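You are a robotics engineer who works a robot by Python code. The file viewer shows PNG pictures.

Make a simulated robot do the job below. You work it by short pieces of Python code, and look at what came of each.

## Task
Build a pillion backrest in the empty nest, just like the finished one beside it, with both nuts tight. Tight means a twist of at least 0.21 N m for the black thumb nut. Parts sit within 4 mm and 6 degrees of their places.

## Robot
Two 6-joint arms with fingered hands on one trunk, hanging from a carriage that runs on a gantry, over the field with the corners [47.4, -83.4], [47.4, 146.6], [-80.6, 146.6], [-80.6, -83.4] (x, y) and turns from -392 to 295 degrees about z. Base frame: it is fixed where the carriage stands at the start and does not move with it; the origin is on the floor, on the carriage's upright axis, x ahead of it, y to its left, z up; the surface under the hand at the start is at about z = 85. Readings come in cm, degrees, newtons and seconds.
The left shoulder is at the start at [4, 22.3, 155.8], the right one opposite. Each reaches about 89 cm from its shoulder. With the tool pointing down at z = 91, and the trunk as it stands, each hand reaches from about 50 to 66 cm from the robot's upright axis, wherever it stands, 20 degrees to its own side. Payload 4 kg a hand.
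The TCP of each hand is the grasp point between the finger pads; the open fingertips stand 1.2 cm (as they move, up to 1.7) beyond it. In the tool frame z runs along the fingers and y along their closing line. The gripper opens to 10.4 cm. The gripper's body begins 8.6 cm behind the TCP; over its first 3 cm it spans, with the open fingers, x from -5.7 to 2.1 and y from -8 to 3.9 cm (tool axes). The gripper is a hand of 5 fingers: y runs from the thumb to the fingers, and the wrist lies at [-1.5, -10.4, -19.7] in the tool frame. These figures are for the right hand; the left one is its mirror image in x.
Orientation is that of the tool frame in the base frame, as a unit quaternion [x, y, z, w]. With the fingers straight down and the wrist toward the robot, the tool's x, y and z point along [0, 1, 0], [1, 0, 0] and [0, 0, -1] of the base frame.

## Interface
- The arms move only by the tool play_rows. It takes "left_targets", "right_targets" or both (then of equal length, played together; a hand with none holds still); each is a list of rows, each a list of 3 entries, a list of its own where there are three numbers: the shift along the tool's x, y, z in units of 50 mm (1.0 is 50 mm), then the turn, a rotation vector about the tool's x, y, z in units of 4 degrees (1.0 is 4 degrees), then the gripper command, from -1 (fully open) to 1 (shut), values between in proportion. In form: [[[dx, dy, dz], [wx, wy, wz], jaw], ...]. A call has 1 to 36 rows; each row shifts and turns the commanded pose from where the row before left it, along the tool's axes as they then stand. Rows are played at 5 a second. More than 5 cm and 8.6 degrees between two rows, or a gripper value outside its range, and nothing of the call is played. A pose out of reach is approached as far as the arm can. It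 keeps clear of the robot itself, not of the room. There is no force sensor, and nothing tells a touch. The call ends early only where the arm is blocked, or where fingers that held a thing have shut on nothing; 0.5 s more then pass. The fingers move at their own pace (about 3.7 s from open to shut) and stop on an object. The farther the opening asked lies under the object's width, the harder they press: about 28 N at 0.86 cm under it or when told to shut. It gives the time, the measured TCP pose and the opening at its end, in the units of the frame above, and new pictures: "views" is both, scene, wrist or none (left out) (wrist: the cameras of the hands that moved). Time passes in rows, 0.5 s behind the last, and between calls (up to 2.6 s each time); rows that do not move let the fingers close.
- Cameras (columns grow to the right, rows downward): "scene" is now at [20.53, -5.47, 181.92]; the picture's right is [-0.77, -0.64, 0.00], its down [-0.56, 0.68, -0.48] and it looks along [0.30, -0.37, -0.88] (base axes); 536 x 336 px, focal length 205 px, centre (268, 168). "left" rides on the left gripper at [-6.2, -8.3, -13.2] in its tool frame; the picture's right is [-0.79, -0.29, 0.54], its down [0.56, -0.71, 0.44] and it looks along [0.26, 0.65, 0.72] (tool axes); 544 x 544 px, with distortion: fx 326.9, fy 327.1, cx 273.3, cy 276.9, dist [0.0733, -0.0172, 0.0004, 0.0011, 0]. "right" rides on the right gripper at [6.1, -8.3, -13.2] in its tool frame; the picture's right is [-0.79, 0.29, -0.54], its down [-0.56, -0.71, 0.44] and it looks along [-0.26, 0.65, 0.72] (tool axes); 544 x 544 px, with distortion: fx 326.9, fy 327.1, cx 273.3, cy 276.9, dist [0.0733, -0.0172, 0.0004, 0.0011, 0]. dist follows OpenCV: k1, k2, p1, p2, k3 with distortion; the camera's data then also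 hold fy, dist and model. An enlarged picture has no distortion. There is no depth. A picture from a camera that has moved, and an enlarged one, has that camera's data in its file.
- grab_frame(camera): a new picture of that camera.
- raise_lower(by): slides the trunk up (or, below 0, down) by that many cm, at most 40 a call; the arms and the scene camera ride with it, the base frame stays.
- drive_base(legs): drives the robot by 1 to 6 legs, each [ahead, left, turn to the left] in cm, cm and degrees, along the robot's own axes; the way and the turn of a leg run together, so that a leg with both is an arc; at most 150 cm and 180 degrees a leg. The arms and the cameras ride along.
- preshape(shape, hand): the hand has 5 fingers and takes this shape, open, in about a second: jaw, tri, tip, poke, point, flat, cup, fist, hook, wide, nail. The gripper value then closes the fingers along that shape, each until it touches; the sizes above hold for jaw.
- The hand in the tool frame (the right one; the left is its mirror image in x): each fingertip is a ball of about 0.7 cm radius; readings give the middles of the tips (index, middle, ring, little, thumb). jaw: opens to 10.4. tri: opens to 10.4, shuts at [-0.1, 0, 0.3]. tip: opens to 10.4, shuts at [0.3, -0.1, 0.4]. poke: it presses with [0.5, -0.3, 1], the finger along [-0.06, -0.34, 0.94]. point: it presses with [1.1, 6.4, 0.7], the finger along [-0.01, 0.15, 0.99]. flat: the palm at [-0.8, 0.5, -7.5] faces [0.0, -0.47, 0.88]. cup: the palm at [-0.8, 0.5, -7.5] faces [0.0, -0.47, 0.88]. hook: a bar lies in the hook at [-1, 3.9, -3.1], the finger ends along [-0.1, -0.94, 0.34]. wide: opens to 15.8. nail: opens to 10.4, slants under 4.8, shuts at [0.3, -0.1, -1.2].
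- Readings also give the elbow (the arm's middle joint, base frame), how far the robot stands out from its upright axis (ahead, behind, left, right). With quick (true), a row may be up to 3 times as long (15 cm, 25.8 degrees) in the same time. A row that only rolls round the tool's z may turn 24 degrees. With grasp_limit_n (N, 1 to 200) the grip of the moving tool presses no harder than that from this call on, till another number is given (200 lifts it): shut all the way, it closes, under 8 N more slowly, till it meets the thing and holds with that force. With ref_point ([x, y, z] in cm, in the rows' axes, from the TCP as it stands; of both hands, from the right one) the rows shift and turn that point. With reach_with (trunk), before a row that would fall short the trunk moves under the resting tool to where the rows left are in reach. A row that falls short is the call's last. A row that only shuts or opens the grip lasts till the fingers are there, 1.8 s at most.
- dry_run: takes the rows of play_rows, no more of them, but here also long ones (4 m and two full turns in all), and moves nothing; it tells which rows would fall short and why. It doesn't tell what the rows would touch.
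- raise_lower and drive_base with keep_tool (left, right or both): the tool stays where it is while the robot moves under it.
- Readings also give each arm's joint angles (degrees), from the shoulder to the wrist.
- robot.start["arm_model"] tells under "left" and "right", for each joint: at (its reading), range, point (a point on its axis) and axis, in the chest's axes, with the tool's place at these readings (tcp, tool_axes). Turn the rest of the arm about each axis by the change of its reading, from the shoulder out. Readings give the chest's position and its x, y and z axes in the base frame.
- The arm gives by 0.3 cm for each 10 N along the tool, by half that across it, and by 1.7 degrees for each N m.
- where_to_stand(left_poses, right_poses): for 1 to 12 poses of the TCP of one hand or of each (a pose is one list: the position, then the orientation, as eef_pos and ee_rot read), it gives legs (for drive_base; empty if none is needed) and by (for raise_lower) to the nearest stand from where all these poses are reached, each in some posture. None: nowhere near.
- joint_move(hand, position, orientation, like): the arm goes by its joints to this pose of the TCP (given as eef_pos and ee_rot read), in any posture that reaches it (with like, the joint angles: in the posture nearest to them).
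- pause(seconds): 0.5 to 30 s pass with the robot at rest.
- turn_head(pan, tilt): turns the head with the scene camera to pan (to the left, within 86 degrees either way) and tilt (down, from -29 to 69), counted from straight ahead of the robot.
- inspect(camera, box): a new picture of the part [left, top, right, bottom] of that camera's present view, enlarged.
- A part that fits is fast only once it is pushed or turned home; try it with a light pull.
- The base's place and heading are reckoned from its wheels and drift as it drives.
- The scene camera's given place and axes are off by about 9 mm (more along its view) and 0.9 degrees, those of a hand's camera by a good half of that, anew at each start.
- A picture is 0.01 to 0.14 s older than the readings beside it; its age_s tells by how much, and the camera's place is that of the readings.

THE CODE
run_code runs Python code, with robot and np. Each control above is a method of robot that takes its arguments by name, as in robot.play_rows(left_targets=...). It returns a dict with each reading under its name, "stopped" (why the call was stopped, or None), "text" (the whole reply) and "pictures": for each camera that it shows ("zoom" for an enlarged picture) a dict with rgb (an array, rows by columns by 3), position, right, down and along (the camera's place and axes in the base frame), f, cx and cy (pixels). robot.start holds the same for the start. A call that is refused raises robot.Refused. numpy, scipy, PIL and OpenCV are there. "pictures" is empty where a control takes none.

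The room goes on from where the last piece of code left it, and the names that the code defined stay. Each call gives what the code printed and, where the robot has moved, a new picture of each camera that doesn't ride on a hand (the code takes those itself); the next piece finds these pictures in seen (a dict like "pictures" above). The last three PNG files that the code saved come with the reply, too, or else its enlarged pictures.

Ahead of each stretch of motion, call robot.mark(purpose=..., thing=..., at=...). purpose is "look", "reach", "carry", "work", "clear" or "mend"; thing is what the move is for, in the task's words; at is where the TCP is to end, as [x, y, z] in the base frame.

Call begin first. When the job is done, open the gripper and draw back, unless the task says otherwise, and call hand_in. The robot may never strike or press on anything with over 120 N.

Request:
begin()

```text
The code runs in /workdir/runs/start0.
time_s: 0.0
left_eef_pos: [59.13, 42.45, 109.24]
left_ee_rot: [0.707, 0.707, 0.0, -0.001]
left_width: 10.35
left_shape: jaw
left_fingertips: [[-1.15, 5.81, 0.29], [1.03, 5.96, 0.35], [3.01, 5.91, 0.0], [5.55, 5.51, -1.8], [0.03, -5.87, 0.2]]
left_joint angles: [21.2, 20.6, 0.0, 78.0, 22.3, -63.0, -4.7]
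left_elbow: [18.48, 34.57, 126.75]
right_eef_pos: [30.91, -46.84, 106.51]
right_ee_rot: [0.707, 0.707, 0.001, 0.0]
right_width: 10.36
right_shape: jaw
right_fingertips: [[1.15, 5.79, 0.25], [-1.0, 5.99, 0.44], [-3.1, 5.88, 0.0], [-5.48, 5.49, -1.8], [0.0, -5.91, 0.19]]
right_joint angles: [-49.0, 61.8, 0.0, 112.5, 8.5, -24.5, 54.0]
right_elbow: [-6.61, -52.76, 142.7]
trunk travel left (down, up): [-73.1, 6.9]
robot x, y, heading: [-0.21, 0.47, -0.1]
stands out: [66.8, 13.7, 48.7, 60.3]
chest position: [0.1, 0.09, 155.85]
chest axes: [[1.0, 0.0, 0.0], [0.0, 1.0, 0.0], [0.0, 0.0, 1.0]]
head pan, tilt: [-50.3, 61.5]
at 0 s; pictures: scene
```

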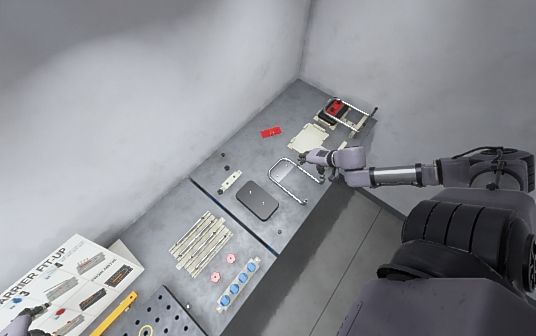

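```python
import json
print(robot.start.keys())
print(robot.start['text'])
print(json.dumps(robot.start['arm_model'],default=str)[:3500])
from PIL import Image
def save(p,name,scale=1):
    im=Image.fromarray(np.asarray(p['rgb']).astype(np.uint8))
    if scale!=1: im=im.resize((int(im.width*scale),int(im.height*scale)),Image.LANCZOS)
    im.save(name)
r=robot.inspect(camera='scene',box=[280,85,390,175]); z1=r['pictures']['zoom']; print({k:v for k,v in z1.items() if k!='rgb'},z1['rgb'].shape)
r=robot.inspect(camera='scene',box=[205,130,335,230]); z2=r['pictures']['zoom']
r=robot.inspect(camera='scene',box=[0,200,270,336]); z3=r['pictures']['zoom']
```

```text
dict_keys(['stopped', 'text', 'time_s', 'left_eef_pos', 'left_ee_rot', 'left_width', 'left_shape', 'left_fingertips', 'left_joint angles', 'left_elbow', 'right_eef_pos', 'right_ee_rot', 'right_width', 'right_shape', 'right_fingertips', 'right_joint angles', 'right_elbow', 'trunk travel left (down, up)', 'robot x, y, heading', 'stands out', 'chest position', 'chest axes', 'head pan, tilt', 'pictures', 'arm_model'])
time_s: 0.0
left_eef_pos: [59.13, 42.45, 109.24]
left_ee_rot: [0.707, 0.707, 0.0, -0.001]
left_width: 10.35
left_shape: jaw
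left_fingertips: [[-1.15, 5.81, 0.29], [1.03, 5.96, 0.35], [3.01, 5.91, 0.0], [5.55, 5.51, -1.8], [0.03, -5.87, 0.2]]
left_joint angles: [21.2, 20.6, 0.0, 78.0, 22.3, -63.0, -4.7]
left_elbow: [18.48, 34.57, 126.75]
right_eef_pos: [30.91, -46.84, 106.51]
right_ee_rot: [0.707, 0.707, 0.001, 0.0]
right_width: 10.36
right_shape: jaw
right_fingertips: [[1.15, 5.79, 0.25], [-1.0, 5.99, 0.44], [-3.1, 5.88, 0.0], [-5.48, 5.49, -1.8], [0.0, -5.91, 0.19]]
right_joint angles: [-49.0, 61.8, 0.0, 112.5, 8.5, -24.5, 54.0]
right_elbow: [-6.61, -52.76, 142.7]
trunk travel left (down, up): [-73.1, 6.9]
robot x, y, heading: [-0.21, 0.47, -0.1]
stands out: [66.8, 13.7, 48.7, 60.3]
chest position: [0.1, 0.09, 155.85]
chest axes: [[1.0, 0.0, 0.0], [0.0, 1.0, 0.0], [0.0, 0.0, 1.0]]
head pan, tilt: [-50.3, 61.5]
{"left": {"at": [21.17, 20.62, 0.0, 77.98, 22.35, -62.98, -4.72], "range": [[-66.0, 170.0], [-23.0, 147.0], [0.0, 0.0], [2.0, 144.0], [-164.0, 164.0], [-115.0, 115.0], [-172.0, 172.0]], "point": [[4.0, 15.24, 0.0], [4.0, 22.3, 0.0], [7.49, 25.93, -9.01], [18.46, 34.42, -28.94], [28.58, 36.19, -30.05], [48.8, 43.96, -26.76], [52.11, 43.96, -31.15]], "axis": [[0.0, -1.0, 0.0], [0.9325, 0.0, 0.3612], [0.0, 0.0, 0.0], [0.1272, -0.9359, -0.3284], [-0.9824, -0.0733, -0.1716], [0.0657, -0.9966, 0.0495], [-0.6018, -0.0001, 0.7986]], "slides": [false, false, false, false, false, false, false], "tcp": [59.25, 42.46, -46.48], "tool_axes": [[-0.0001, 1.0, 0.0], [1.0, 0.0001, 0.0], [0.0, 0.0, -1.0]]}, "right": {"at": [-49.03, 61.79, 0.0, 112.47, 8.51, -24.55, 53.97], "range": [[-66.0, 170.0], [-23.0, 147.0], [0.0, 0.0], [2.0, 144.0], [-164.0, 164.0], [-115.0, 115.0], [-172.0, 172.0]], "point": [[4.0, -15.23, 0.0], [4.0, -22.3, 0.0], [0.32, -31.4, -3.2], [-6.3, -52.62, -12.95], [0.8, -51.76, -20.41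], [20.44, -48.36, -29.54], [23.74, -48.36, -33.93]], "axis": [[0.0, -1.0, 0.0], [-0.6557, 0.0, 0.755], [0.0, 0.0, 0.0], [0.6654, -0.4727, 0.5778], [0.7423, 0.3368, -0.5792], [0.6463, -0.588, 0.4863], [0.6018, 0.0009, -0.7987]], "slides": [false, false, false, false, false, false, false], "tcp": [30.88, -46.85, -49.26], "tool_axes": [[-0.0007, 1.0, 0.0006], [1.0, 0.0007, -0.0001], [-0.0001, 0.0006, -1.0]]}}
{'position': array([ 20.53,  -5.47, 181.92]), 'right': array([-0.7697, -0.6384,  0.    ]), 'down': array([-0.5613,  0.6767, -0.4765]), 'along': array([ 0.3042, -0.3668, -0.8792]), 'f': 764.0, 'cx': 17.9, 'cy': 309.9, 'age_s': 0.046} (336, 536, 3)
at 0 s; pictures: 002_zoom.png, 003_zoom.png, 004_zoom.png
```

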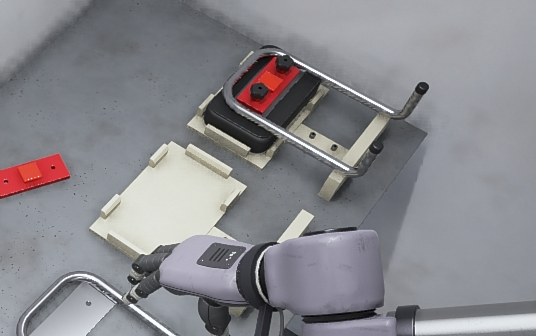

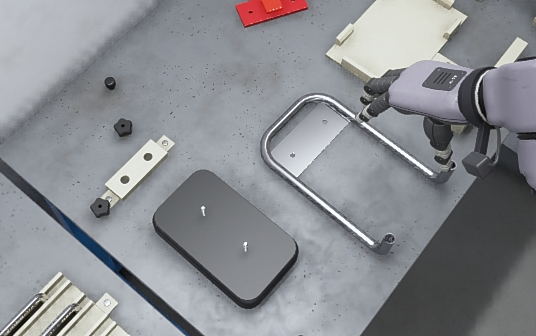

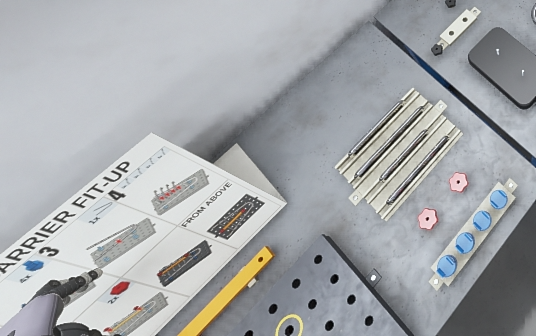

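```python
r=robot.inspect(camera='scene',box=[308,90,382,140]); z4=r['pictures']['zoom']; save(z4,'a.png',2)
r=robot.inspect(camera='scene',box=[200,145,280,200]); z5=r['pictures']['zoom']; save(z5,'b.png',2)
r=robot.inspect(camera='scene',box=[255,112,335,162]); z6=r['pictures']['zoom']; save(z6,'c.png',2)
```

```text
at 0 s; pictures: a.png, b.png, c.png
```

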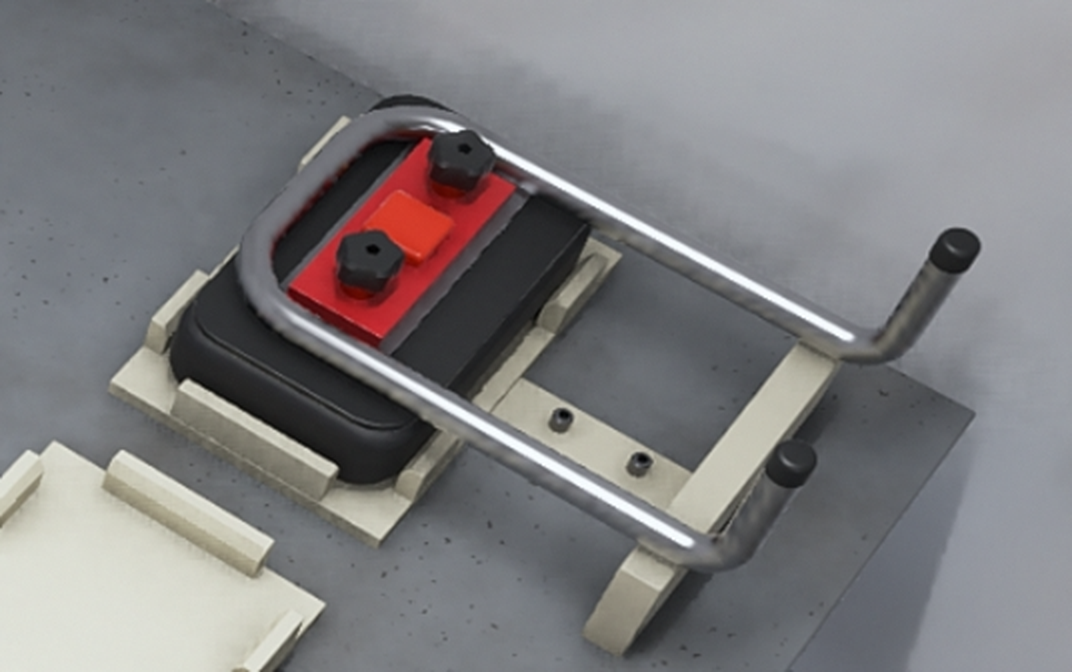

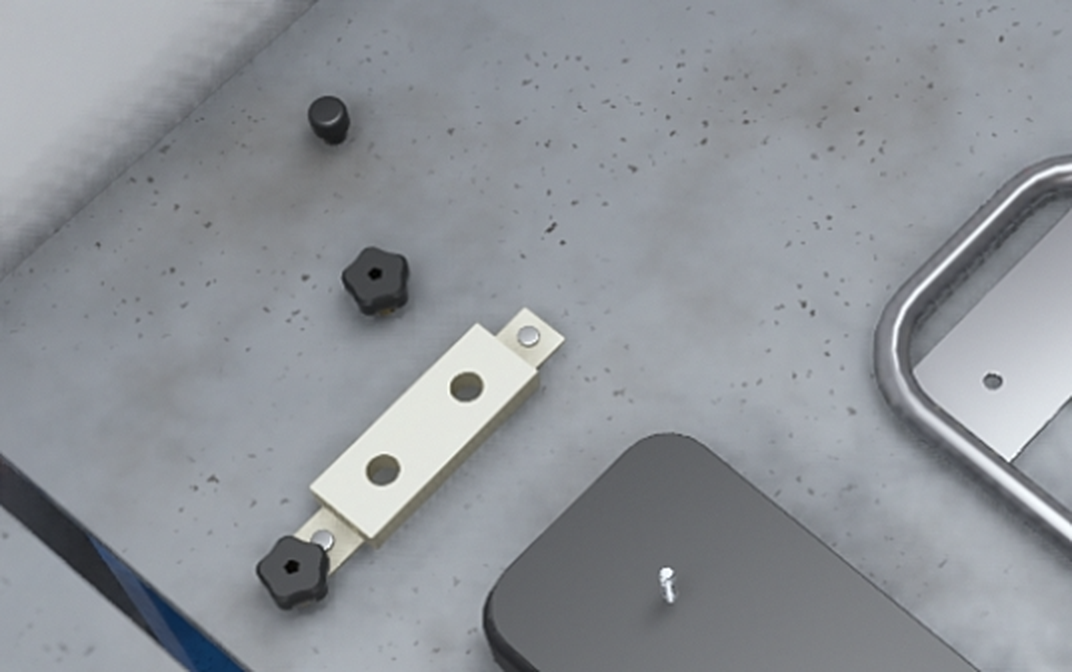

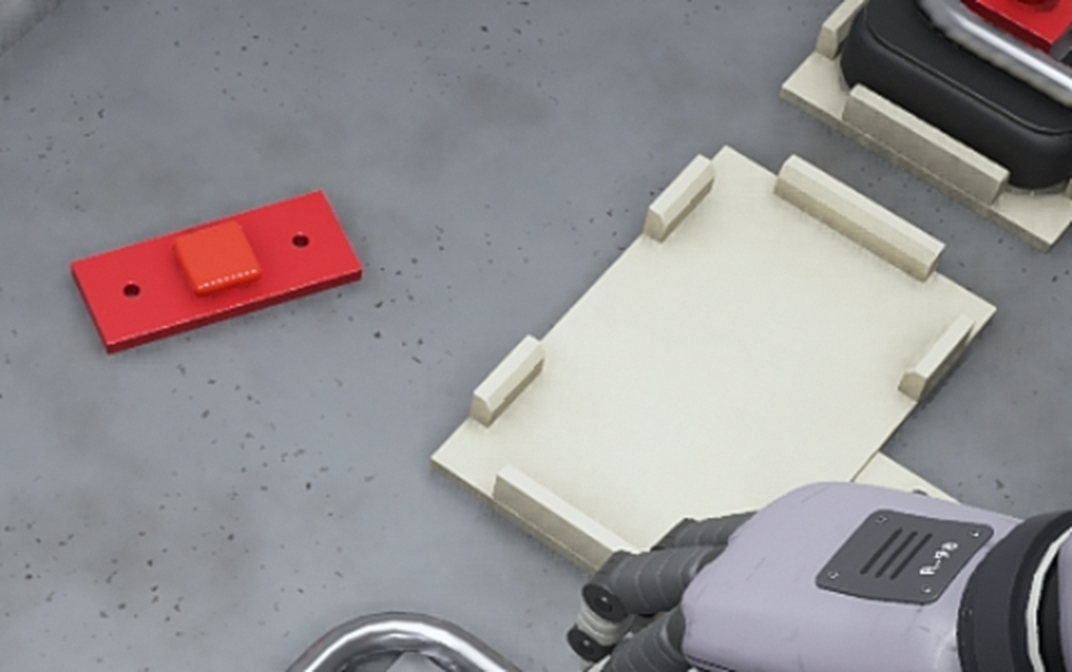

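```python
r=robot.grab_frame(camera='right'); R0=r['pictures']['right']; save(R0,'a.png',2); print({k:v for k,v in R0.items() if k!='rgb'})
r=robot.inspect(camera='scene',box=[260,145,350,215]); z7=r['pictures']['zoom']; save(z7,'b.png',2)
r=robot.grab_frame(camera='scene'); S0=r['pictures']['scene']; save(S0,'c.png',3)
```

```text
{'position': array([ 22.53, -40.6 , 119.67]), 'right': array([ 0.2901, -0.7878,  0.5434]), 'down': array([-0.7052, -0.5599, -0.4352]), 'along': array([ 0.6469, -0.2569, -0.7179]), 'f': 326.9, 'cx': 273.3, 'cy': 276.9, 'fy': 327.1, 'dist': array([ 0.0733, -0.0172,  0.0004,  0.0011,  0.    ]), 'model': 'radial', 'age_s': 0.053}
at 0 s; pictures: a.png, b.png, c.png
```

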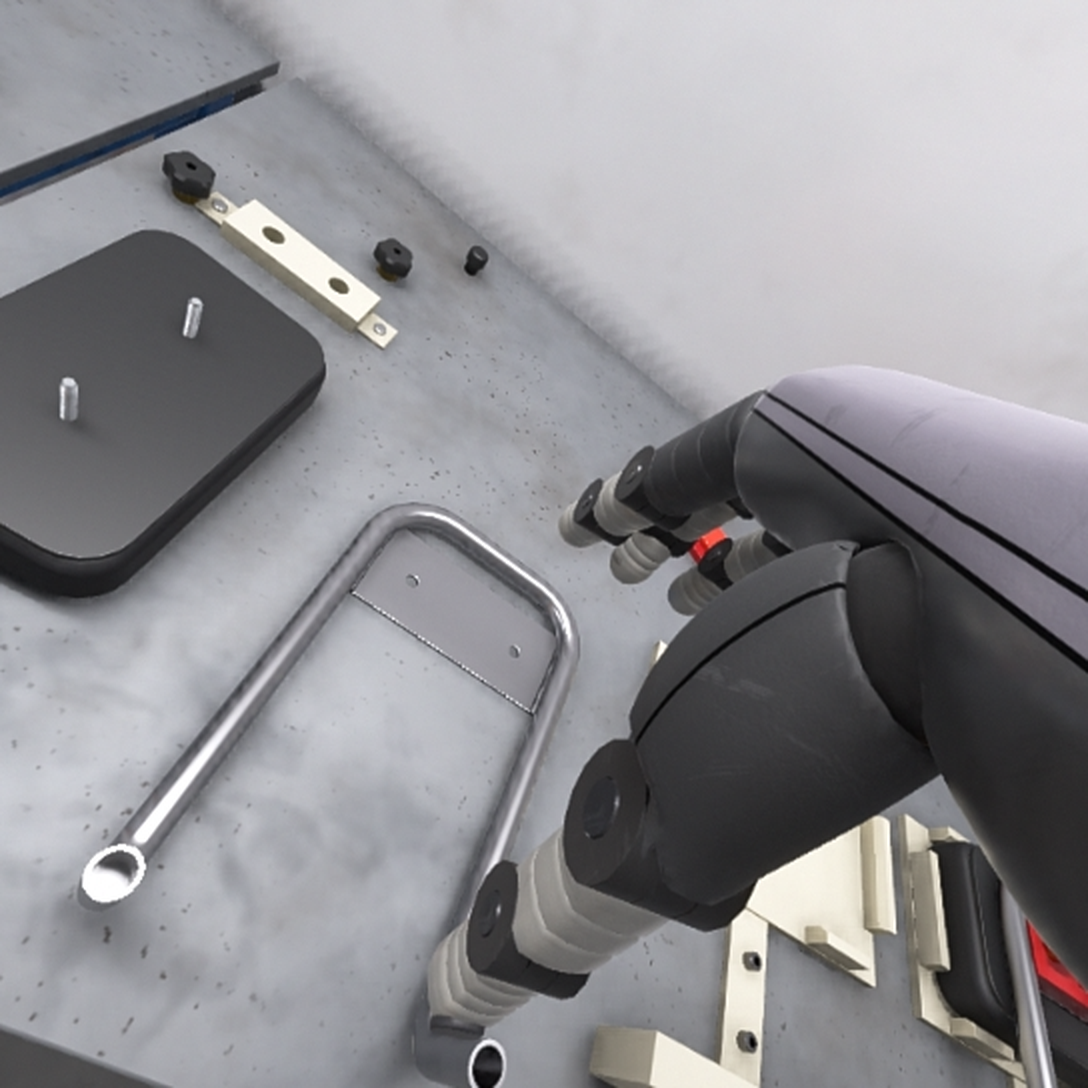

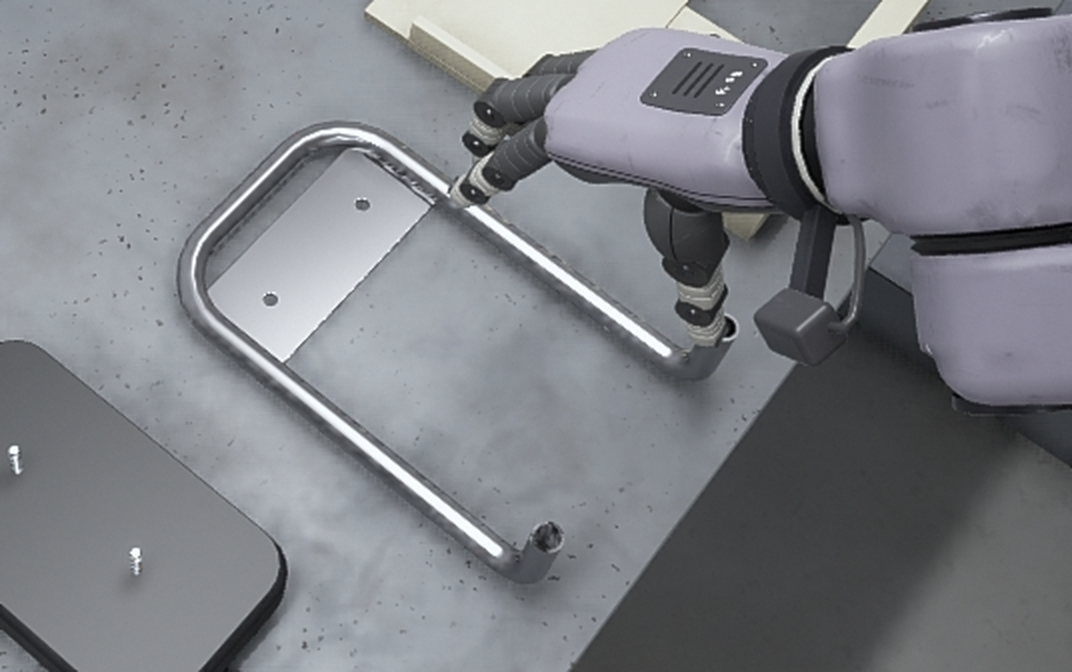

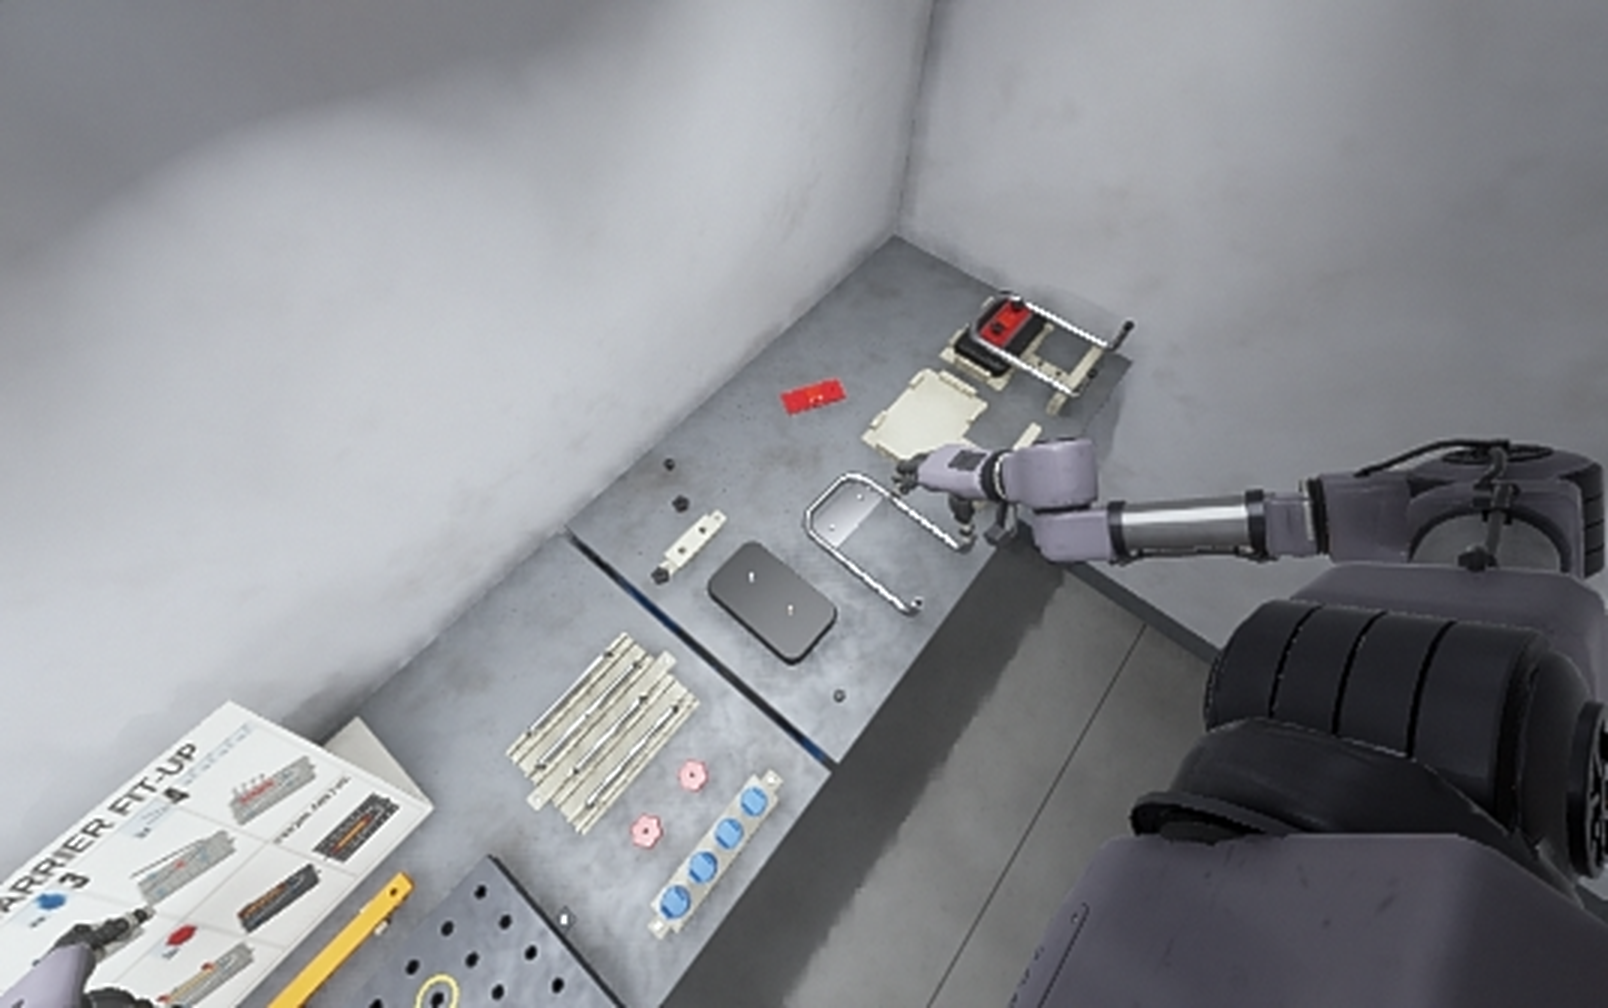

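```python
import cv2
from scipy.spatial.transform import Rotation as Rot
np.set_printoptions(precision=2,suppress=True,linewidth=160)
def ray(p,u,v):
    if 'dist' in p and p.get('dist') is not None:
        K=np.array([[p['f'],0,p['cx']],[0,p.get('fy',p['f']),p['cy']],[0,0,1.]])
        x,y=cv2.undistortPoints(np.array([[[u,v]]],float),K,np.array(p['dist'],float))[0,0]
    else:
        x=(u-p['cx'])/p['f']; y=(v-p['cy'])/p['f']
    d=x*np.array(p['right'])+y*np.array(p['down'])+np.array(p['along'])
    return np.array(p['position'],float),d/np.linalg.norm(d)
def onz(p,u,v,z):
    o,d=ray(p,u,v); return o+d*(z-o[2])/d[2]
def proj(p,X):
    X=np.atleast_2d(np.array(X,float))-np.array(p['position'])
    c=np.stack([X@np.array(p['right']),X@np.array(p['down']),X@np.array(p['along'])],1)
    if 'dist' in p and p.get('dist') is not None:
        K=np.array([[p['f'],0,p['cx']],[0,p.get('fy',p['f']),p['cy']],[0,0,1.]])
        return cv2.projectPoints(c,np.zeros(3),np.zeros(3),K,np.array(p['dist'],float))[0][:,0]
    return np.stack([p['cx']+p['f']*c[:,0]/c[:,2],p['cy']+p['f']*c[:,1]/c[:,2]],1)
def tri(*obs):
    A=np.zeros((3,3));b=np.zeros(3);rs=[]
    for p,u,v in obs:
        o,d=ray(p,u,v);M=np.eye(3)-np.outer(d,d);A+=M;b+=M@o;rs.append((o,M))
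    X=np.linalg.solve(A,b)
    return X,[round(float(np.linalg.norm(M@(X-o))),2) for o,M in rs]
def zoom(cam,box,name=None,s=2):
    p=robot.inspect(camera=cam,box=[float(b) for b in box])['pictures']['zoom']
    if name: save(p,name,s)
    return p
z8=zoom('scene',[255,215,305,247],'a.png')
print('stud1 top',tri((z7,14/2,451/2),(R0,196/2,301/2)))
print('stud2 top',tri((z7,135/2,551/2),(R0,68/2,382/2)))
print('stud1 base',tri((z7,16/2,471/2),(R0,191/2,334/2)))
print('stud2 base',tri((z7,136/2,572/2),(R0,69/2,416/2)))
print('hole a',tri((z7,270/2,299/2),(R0,413/2,580/2)))
print('hole b',tri((z7,362/2,204/2),(R0,515/2,651/2)))
print('tube end a',tri((z7,547/2,537/2),(R0,113/2,873/2)))
print('plug1',tri((z5,328/2,112/2),(R0,478/2,252/2)))
print('nut1',tri((z5,375/2,273/2),(R0,396/2,251/2)))
print('nut2',tri((z5,291/2,567/2),(R0,191/2,165/2)))
print('block hole',tri((z5,466/2,386/2),(R0,339/2,285/2)))
print('block hole',tri((z5,383/2,469/2),(R0,274/2,235/2)))
for n,(u,v) in dict(c1=(727,146),c2=(996,309),c3=(432,459),rp1=(131,290),rp2=(301,241)).items(): print(n,onz(z6,u/2,v/2,85.5))
for u,v in [(896,236),(1131,361),(567,527),(835,760),(839,695)]: print(onz(S0,u/3,v/3,85))
```

```text
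stud1 top (array([ 49.87, -27.97,  90.2 ]), [0.56, 0.56])
stud2 top (array([ 41.58, -27.78,  90.44]), [0.75, 0.75])
stud1 base (array([ 49.99, -27.95,  87.51]), [0.48, 0.48])
stud2 base (array([ 41.59, -27.73,  87.75]), [0.61, 0.61])
hole a (array([ 47.78, -46.18,  81.95]), [0.37, 0.37])
hole b (array([ 48.  , -55.22,  80.78]), [0.1, 0.1])
tube end a (array([ 26.31, -41.03,  91.48]), [0.88, 0.88])
plug1 (array([ 78.57, -36.13,  85.46]), [0.34, 0.34])
nut1 (array([ 70.82, -31.5 ,  85.58]), [0.42, 0.42])
nut2 (array([ 63.31, -19.43,  85.99]), [0.53, 0.53])
block hole (array([ 64.22, -30.29,  84.79]), [0.44, 0.44])
block hole (array([ 64.06, -25.18,  84.94]), [0.49, 0.49])
c1 [ 54.53 -85.8   85.5 ]
c2 [ 40.25 -85.66  85.5 ]
c3 [ 54.48 -63.55  85.5 ]
rp1 [ 70.1  -62.26  85.5 ]
rp2 [ 66.03 -69.17  85.5 ]
[  83.17 -114.88   85.  ]
[  23.69 -114.51   85.  ]
[ 83.22 -15.74  85.  ]
[ 23.35 -15.98  85.  ]
[ 28.62 -23.65  85.  ]
at 0 s; pictures: a.png
```

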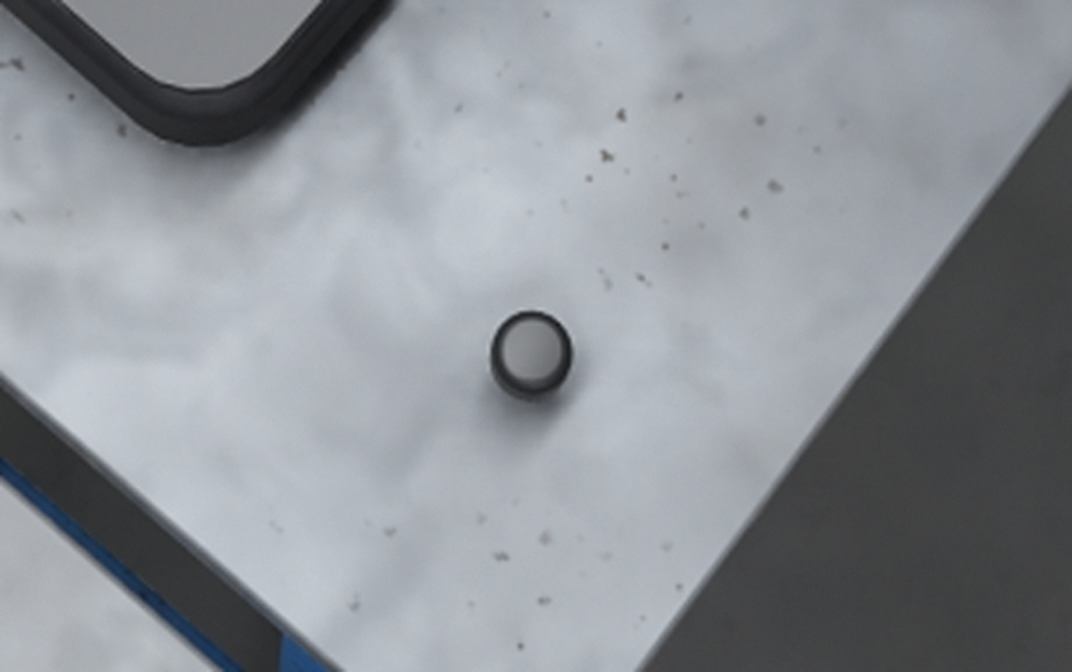

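```python
from scipy.optimize import least_squares
AM=robot.start['arm_model']
def fk(side,q,pts=False):
    m=AM[side];T=np.eye(4);P=[]
    for i in range(7):
        a=np.array(m['axis'][i],float);p=np.array(m['point'][i],float)
        P.append((T@np.r_[p,1])[:3])
        if np.linalg.norm(a)<.5: continue
        a=a/np.linalg.norm(a);th=np.radians(q[i]-m['at'][i])
        K=np.array([[0,-a[2],a[1]],[a[2],0,-a[0]],[-a[1],a[0],0]])
        R=np.eye(3)+np.sin(th)*K+(1-np.cos(th))*K@K
        E=np.eye(4);E[:3,:3]=R;E[:3,3]=p-R@p;T=T@E
    T0=np.eye(4);T0[:3,:3]=np.array(m['tool_axes']).T;T0[:3,3]=m['tcp']
    T=T@T0
    return (T,np.array(P)) if pts else T
IDX=[0,1,3,4,5,6]
def ik(side,p,R,q0):
    m=AM[side];lo=np.array([m['range'][i][0] for i in IDX]);hi=np.array([m['range'][i][1] for i in IDX])
    def f(x):
        q=np.zeros(7);q[IDX]=x;T=fk(side,q)
        return np.r_[T[:3,3]-p,20*Rot.from_matrix(T[:3,:3]@R.T).as_rotvec()]
    s=least_squares(f,np.clip(np.array(q0,float)[IDX],lo+.01,hi-.01),bounds=(lo,hi),max_nfev=40)
    q=np.zeros(7);q[IDX]=s.x
    return q,np.linalg.norm(s.fun),min((s.x-lo).min(),(hi-s.x).min())
RD=np.array([[0,1,0],[1,0,0],[0,0,-1.]]).T
def Rz(a): return Rot.from_euler('z',a,degrees=True).as_matrix()
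def Ryaw(a): return Rz(a)@RD
import time
t=time.time()
for dz in (-62,-52,-42,-32):
  for dx in (25,35,45,55):
    s=''
    for dy in (-50,-35,-20,-5):
        p=np.array([dx,dy,dz]);q0,e,mg=ik('right',p,Ryaw(0),[0,30,0,90,0,-40,0])
        if e>.1: s+='      none     ';continue
        out=[]
        for sg in (-1,1):
            q=q0;a=0
            while abs(a)<200:
                q1,e,mg=ik('right',p,Ryaw(a+sg*15),q)
                if e>.1 or mg<2 or np.abs(q1-q).max()>60:break
                q=q1;a+=sg*15
            out.append(a)
        s+=f' y{dy}:[{out[0]:4d},{out[1]:4d}]'
    print(dz,dx,s)
print(time.time()-t)
```

```text
-62 25  y-50:[-165, 150] y-35:[-150, 135] y-20:[ -30, 135]      none     
-62 35  y-50:[-180, 105] y-35:[-165, 150] y-20:[ -45, 150]      none     
-62 45  y-50:[-120,  45] y-35:[-150, 105] y-20:[-150, 150]      none     
-62 55  y-50:[ -60,   0] y-35:[ -90,  45] y-20:[ -75,  75] y-5:[   0,  75]
-52 25       none      y-35:[-120, 120] y-20:[   0, 105]      none     
-52 35  y-50:[-120, 120] y-35:[-120, 105] y-20:[   0, 105]      none     
-52 45  y-50:[-165,  90] y-35:[-135, 105] y-20:[ -30, 105]      none     
-52 55  y-50:[-105,  45] y-35:[-120,  90] y-20:[-120, 120]      none     
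-42 25       none           none           none           none     
-42 35       none      y-35:[ -90, 105]      none           none     
-42 45  y-50:[-105,  90] y-35:[-105,  90] y-20:[   0,  75]      none     
-42 55  y-50:[-135,  75] y-35:[-120,  90] y-20:[ -30,  90]      none     
-32 25       none           none           none           none     
-32 35       none           none           none           none     
-32 45       none      y-35:[ -75,  90] y-20:[   0,  60]      none     
-32 55  y-50:[-105,  75] y-35:[ -90,  75] y-20:[ -15,  75]      none     
8.108924865722656
at 0 s; pictures: none, as the robot has not moved
```

```python
h1=zoom('right',[60,55,150,145],'a.png')
h2=zoom('right',[170,90,260,180],'b.png')
h3=zoom('right',[0,110,190,300],'c.png')
print(h1['rgb'].shape,{k:v for k,v in h1.items() if k!='rgb'})
```

```text
(544, 544, 3) {'position': array([ 22.53, -40.6 , 119.67]), 'right': array([ 0.29, -0.79,  0.54]), 'down': array([-0.71, -0.56, -0.44]), 'along': array([ 0.65, -0.26, -0.72]), 'f': 2039.9, 'cx': 1288.9, 'cy': 1339.1, 'age_s': 0.053}
at 0 s; pictures: a.png, b.png, c.png
```

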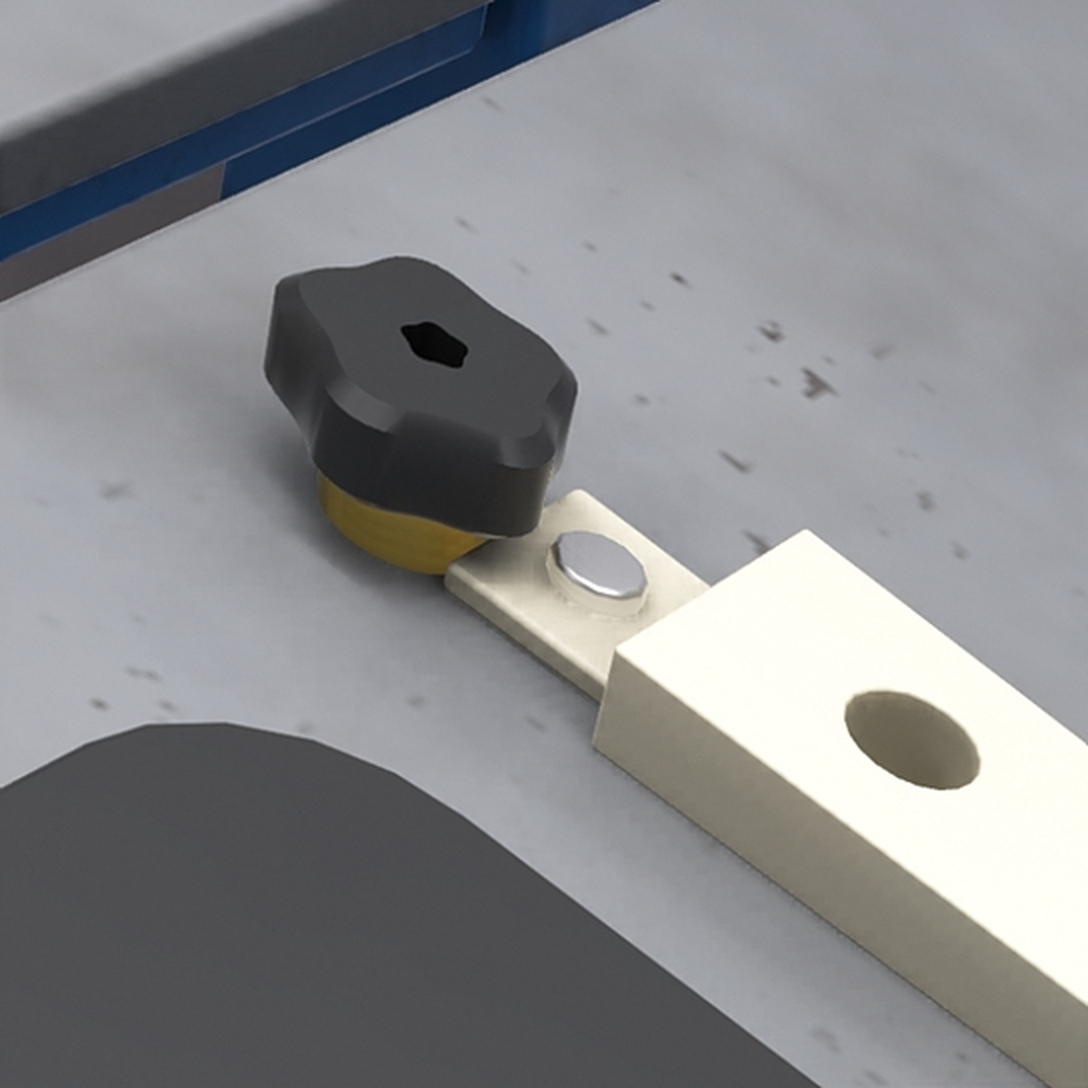

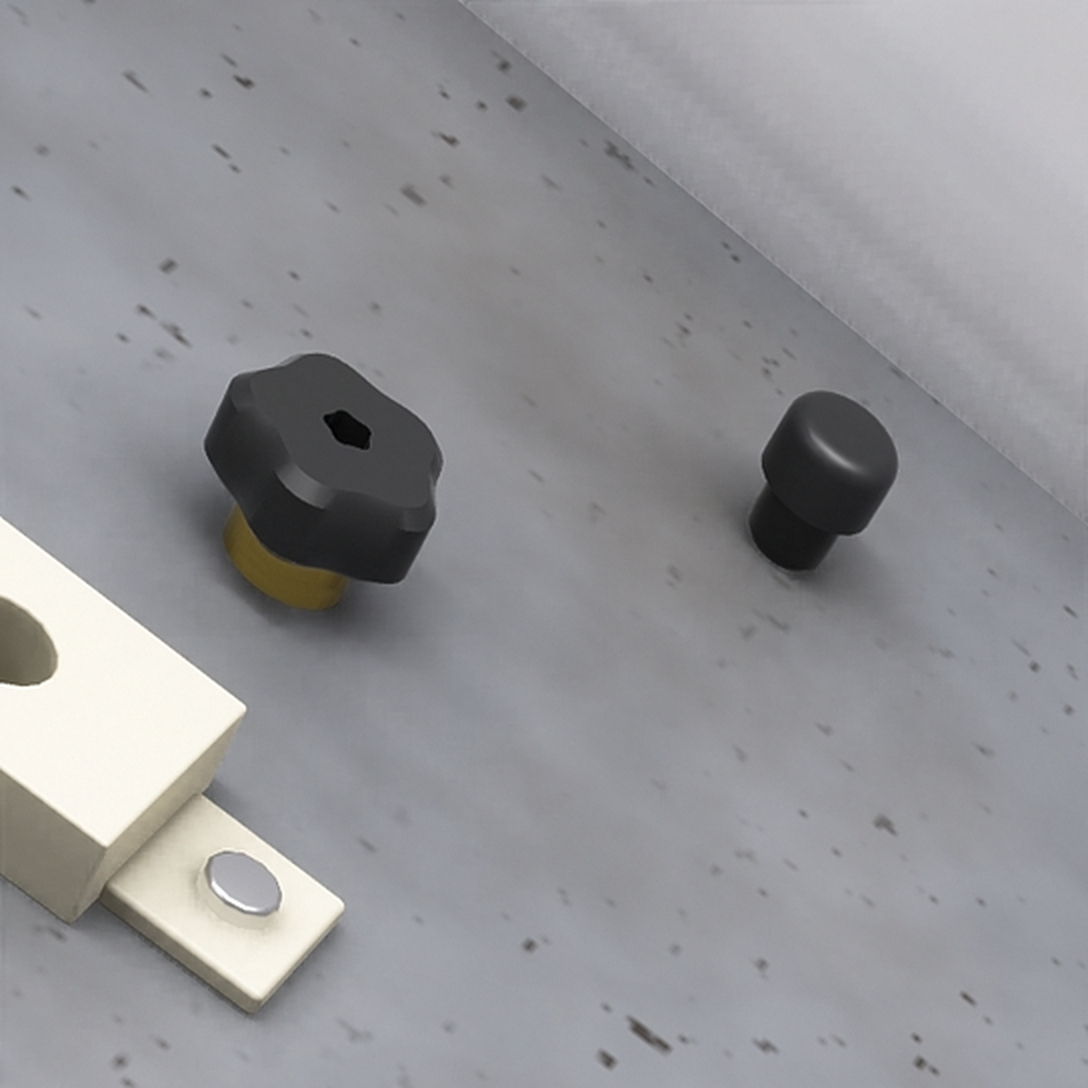

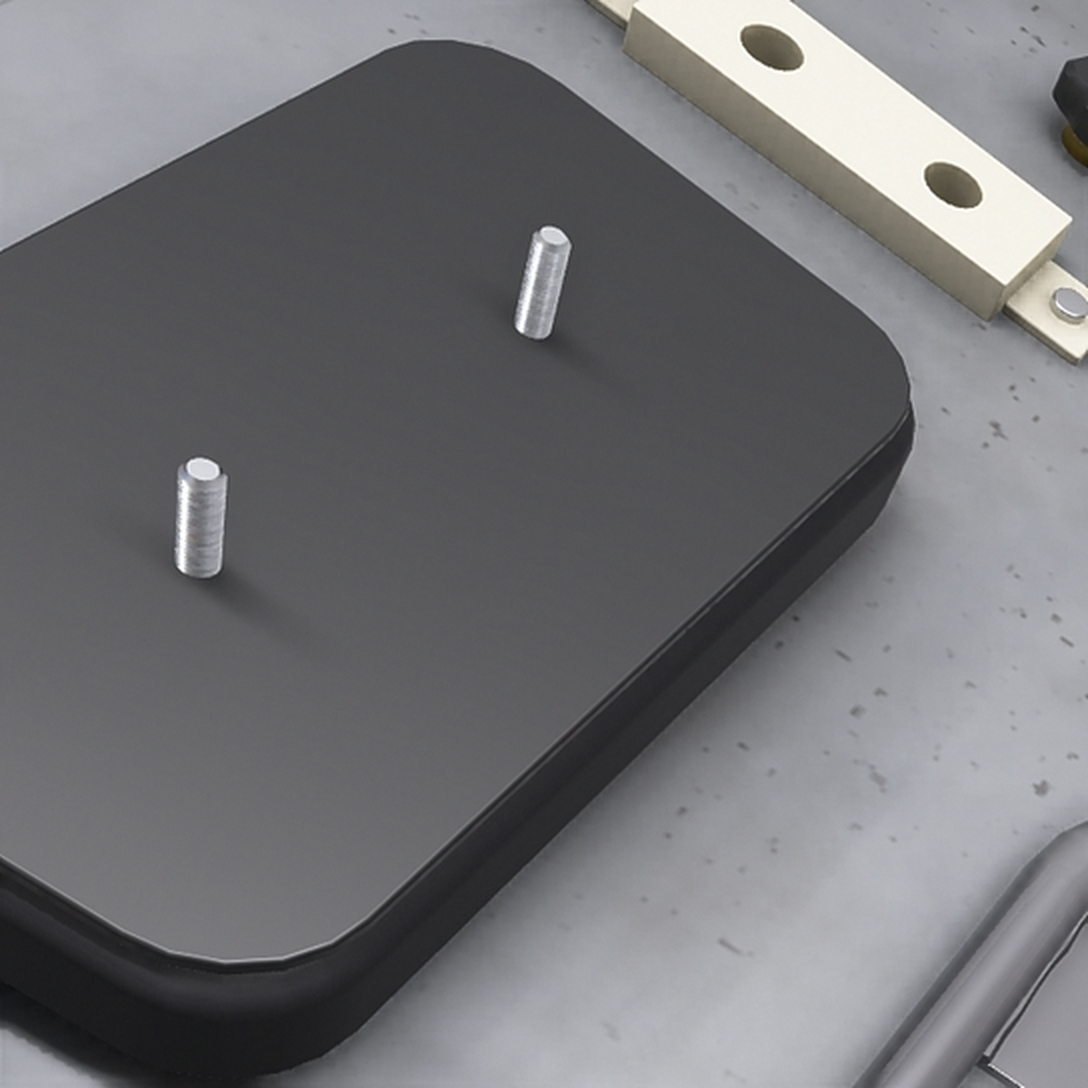

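```python
def tiles(cam,box,nx,ny,ov=0.06):
    out=[];w=(box[2]-box[0])/nx;h=(box[3]-box[1])/ny
    W,H=(536,336) if cam=='scene' else (544,544)
    for i in range(nx):
        for j in range(ny):
            b=[max(0,box[0]+(i-ov)*w),max(0,box[1]+(j-ov)*h),min(W,box[0]+(i+1+ov)*w),min(H,box[1]+(j+1+ov)*h)]
            p=zoom(cam,b);p['cam']=cam;out.append(p)
    return out
CAL={'scene':np.zeros(6),'right':np.zeros(6),'left':np.zeros(6)}
def cor(p,cam=None,cal=None):
    cam=cam or p.get('cam') or ('scene' if p['rgb'].shape[0]==336 else 'right')
    c=CAL[cam] if cal is None else cal
    R=np.stack([p['right'],p['down'],p['along']],1);U,_,Vt=np.linalg.svd(R);R=U@Vt
    q=dict(p);q['position']=np.array(p['position'])+R@c[:3]
    R2=R@Rot.from_rotvec(np.radians(c[3:6])).as_matrix()
    q['right'],q['down'],q['along']=R2.T
    return q
def ortho(ps,z,xr=(20,86),yr=(-118,-10),res=0.05,c=True):
    # picture: up = +x, right = -y
    xs=np.arange(xr[1],xr[0],-res);ys=np.arange(yr[1],yr[0],-res)
    X,Y=np.meshgrid(xs,ys,indexing='ij');X=X.astype(np.float32);Y=Y.astype(np.float32)
    out=np.zeros(X.shape+(3,),np.uint8);best=np.zeros(X.shape,np.float32)
    for p in ps:
        if c:p=cor(p)
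        o=p['position'];dx=X-np.float32(o[0]);dy=Y-np.float32(o[1]);dz=z-o[2]
        a,b,d=[dx*np.float32(p[k][0])+dy*np.float32(p[k][1])+np.float32(dz*p[k][2]) for k in('right','down','along')]
        x=a/d;y=b/d
        if p.get('dist') is not None:
            k1,k2,p1,p2,k3=p['dist'];r2=x*x+y*y;s=1+k1*r2+k2*r2*r2
            x,y=x*s+2*p1*x*y+p2*(r2+2*x*x),y*s+p1*(r2+2*y*y)+2*p2*x*y
            d=np.where(r2>2,-1,d)
        u=(p['cx']+p['f']*x).astype(np.float32);v=(p['cy']+p.get('fy',p['f'])*y).astype(np.float32)
        H,W=p['rgb'].shape[:2]
        m=np.minimum(np.minimum(u,W-1-u),np.minimum(v,H-1-v));m[d<=0]=-1
        im=cv2.remap(np.asarray(p['rgb'],np.uint8),u,v,cv2.INTER_CUBIC)
        k=m>best;out[k]=im[k];best[k]=m[k]
    return out
def grid(im,xr,yr,res,step=5):
    im=im.copy()
    for x in np.arange(np.ceil(xr[0]/step)*step,xr[1],step):
        v=int(round((xr[1]-x)/res));im[v:v+1,::4]=(0,255,0);cv2.putText(im,f'{x:g}',(2,v-2),0,.45,(255,255,0),1)
    for y in np.arange(np.ceil(yr[0]/step)*step,yr[1],step):
        u=int(round((yr[1]-y)/res));im[::4,u:u+1]=(0,255,0);cv2.putText(im,f'{y:g}',(u+2,12),0,.45,(255,255,0),1)
    return im
t=time.time()
TS0=tiles('scene',[185,75,385,260],3,4)
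TR0=tiles('right',[0,0,544,544],3,3)
print(time.time()-t)
oS=ortho(TS0,85);oR=ortho(TR0,85)
Image.fromarray(grid(oS,(20,86),(-118,-10),.05)).save('a.png');Image.fromarray(grid(oR,(20,86),(-118,-10),.05)).save('b.png')
print(time.time()-t)
```

```text
13.241450786590576
17.08366847038269
at 0 s; pictures: none, as the robot has not moved
```

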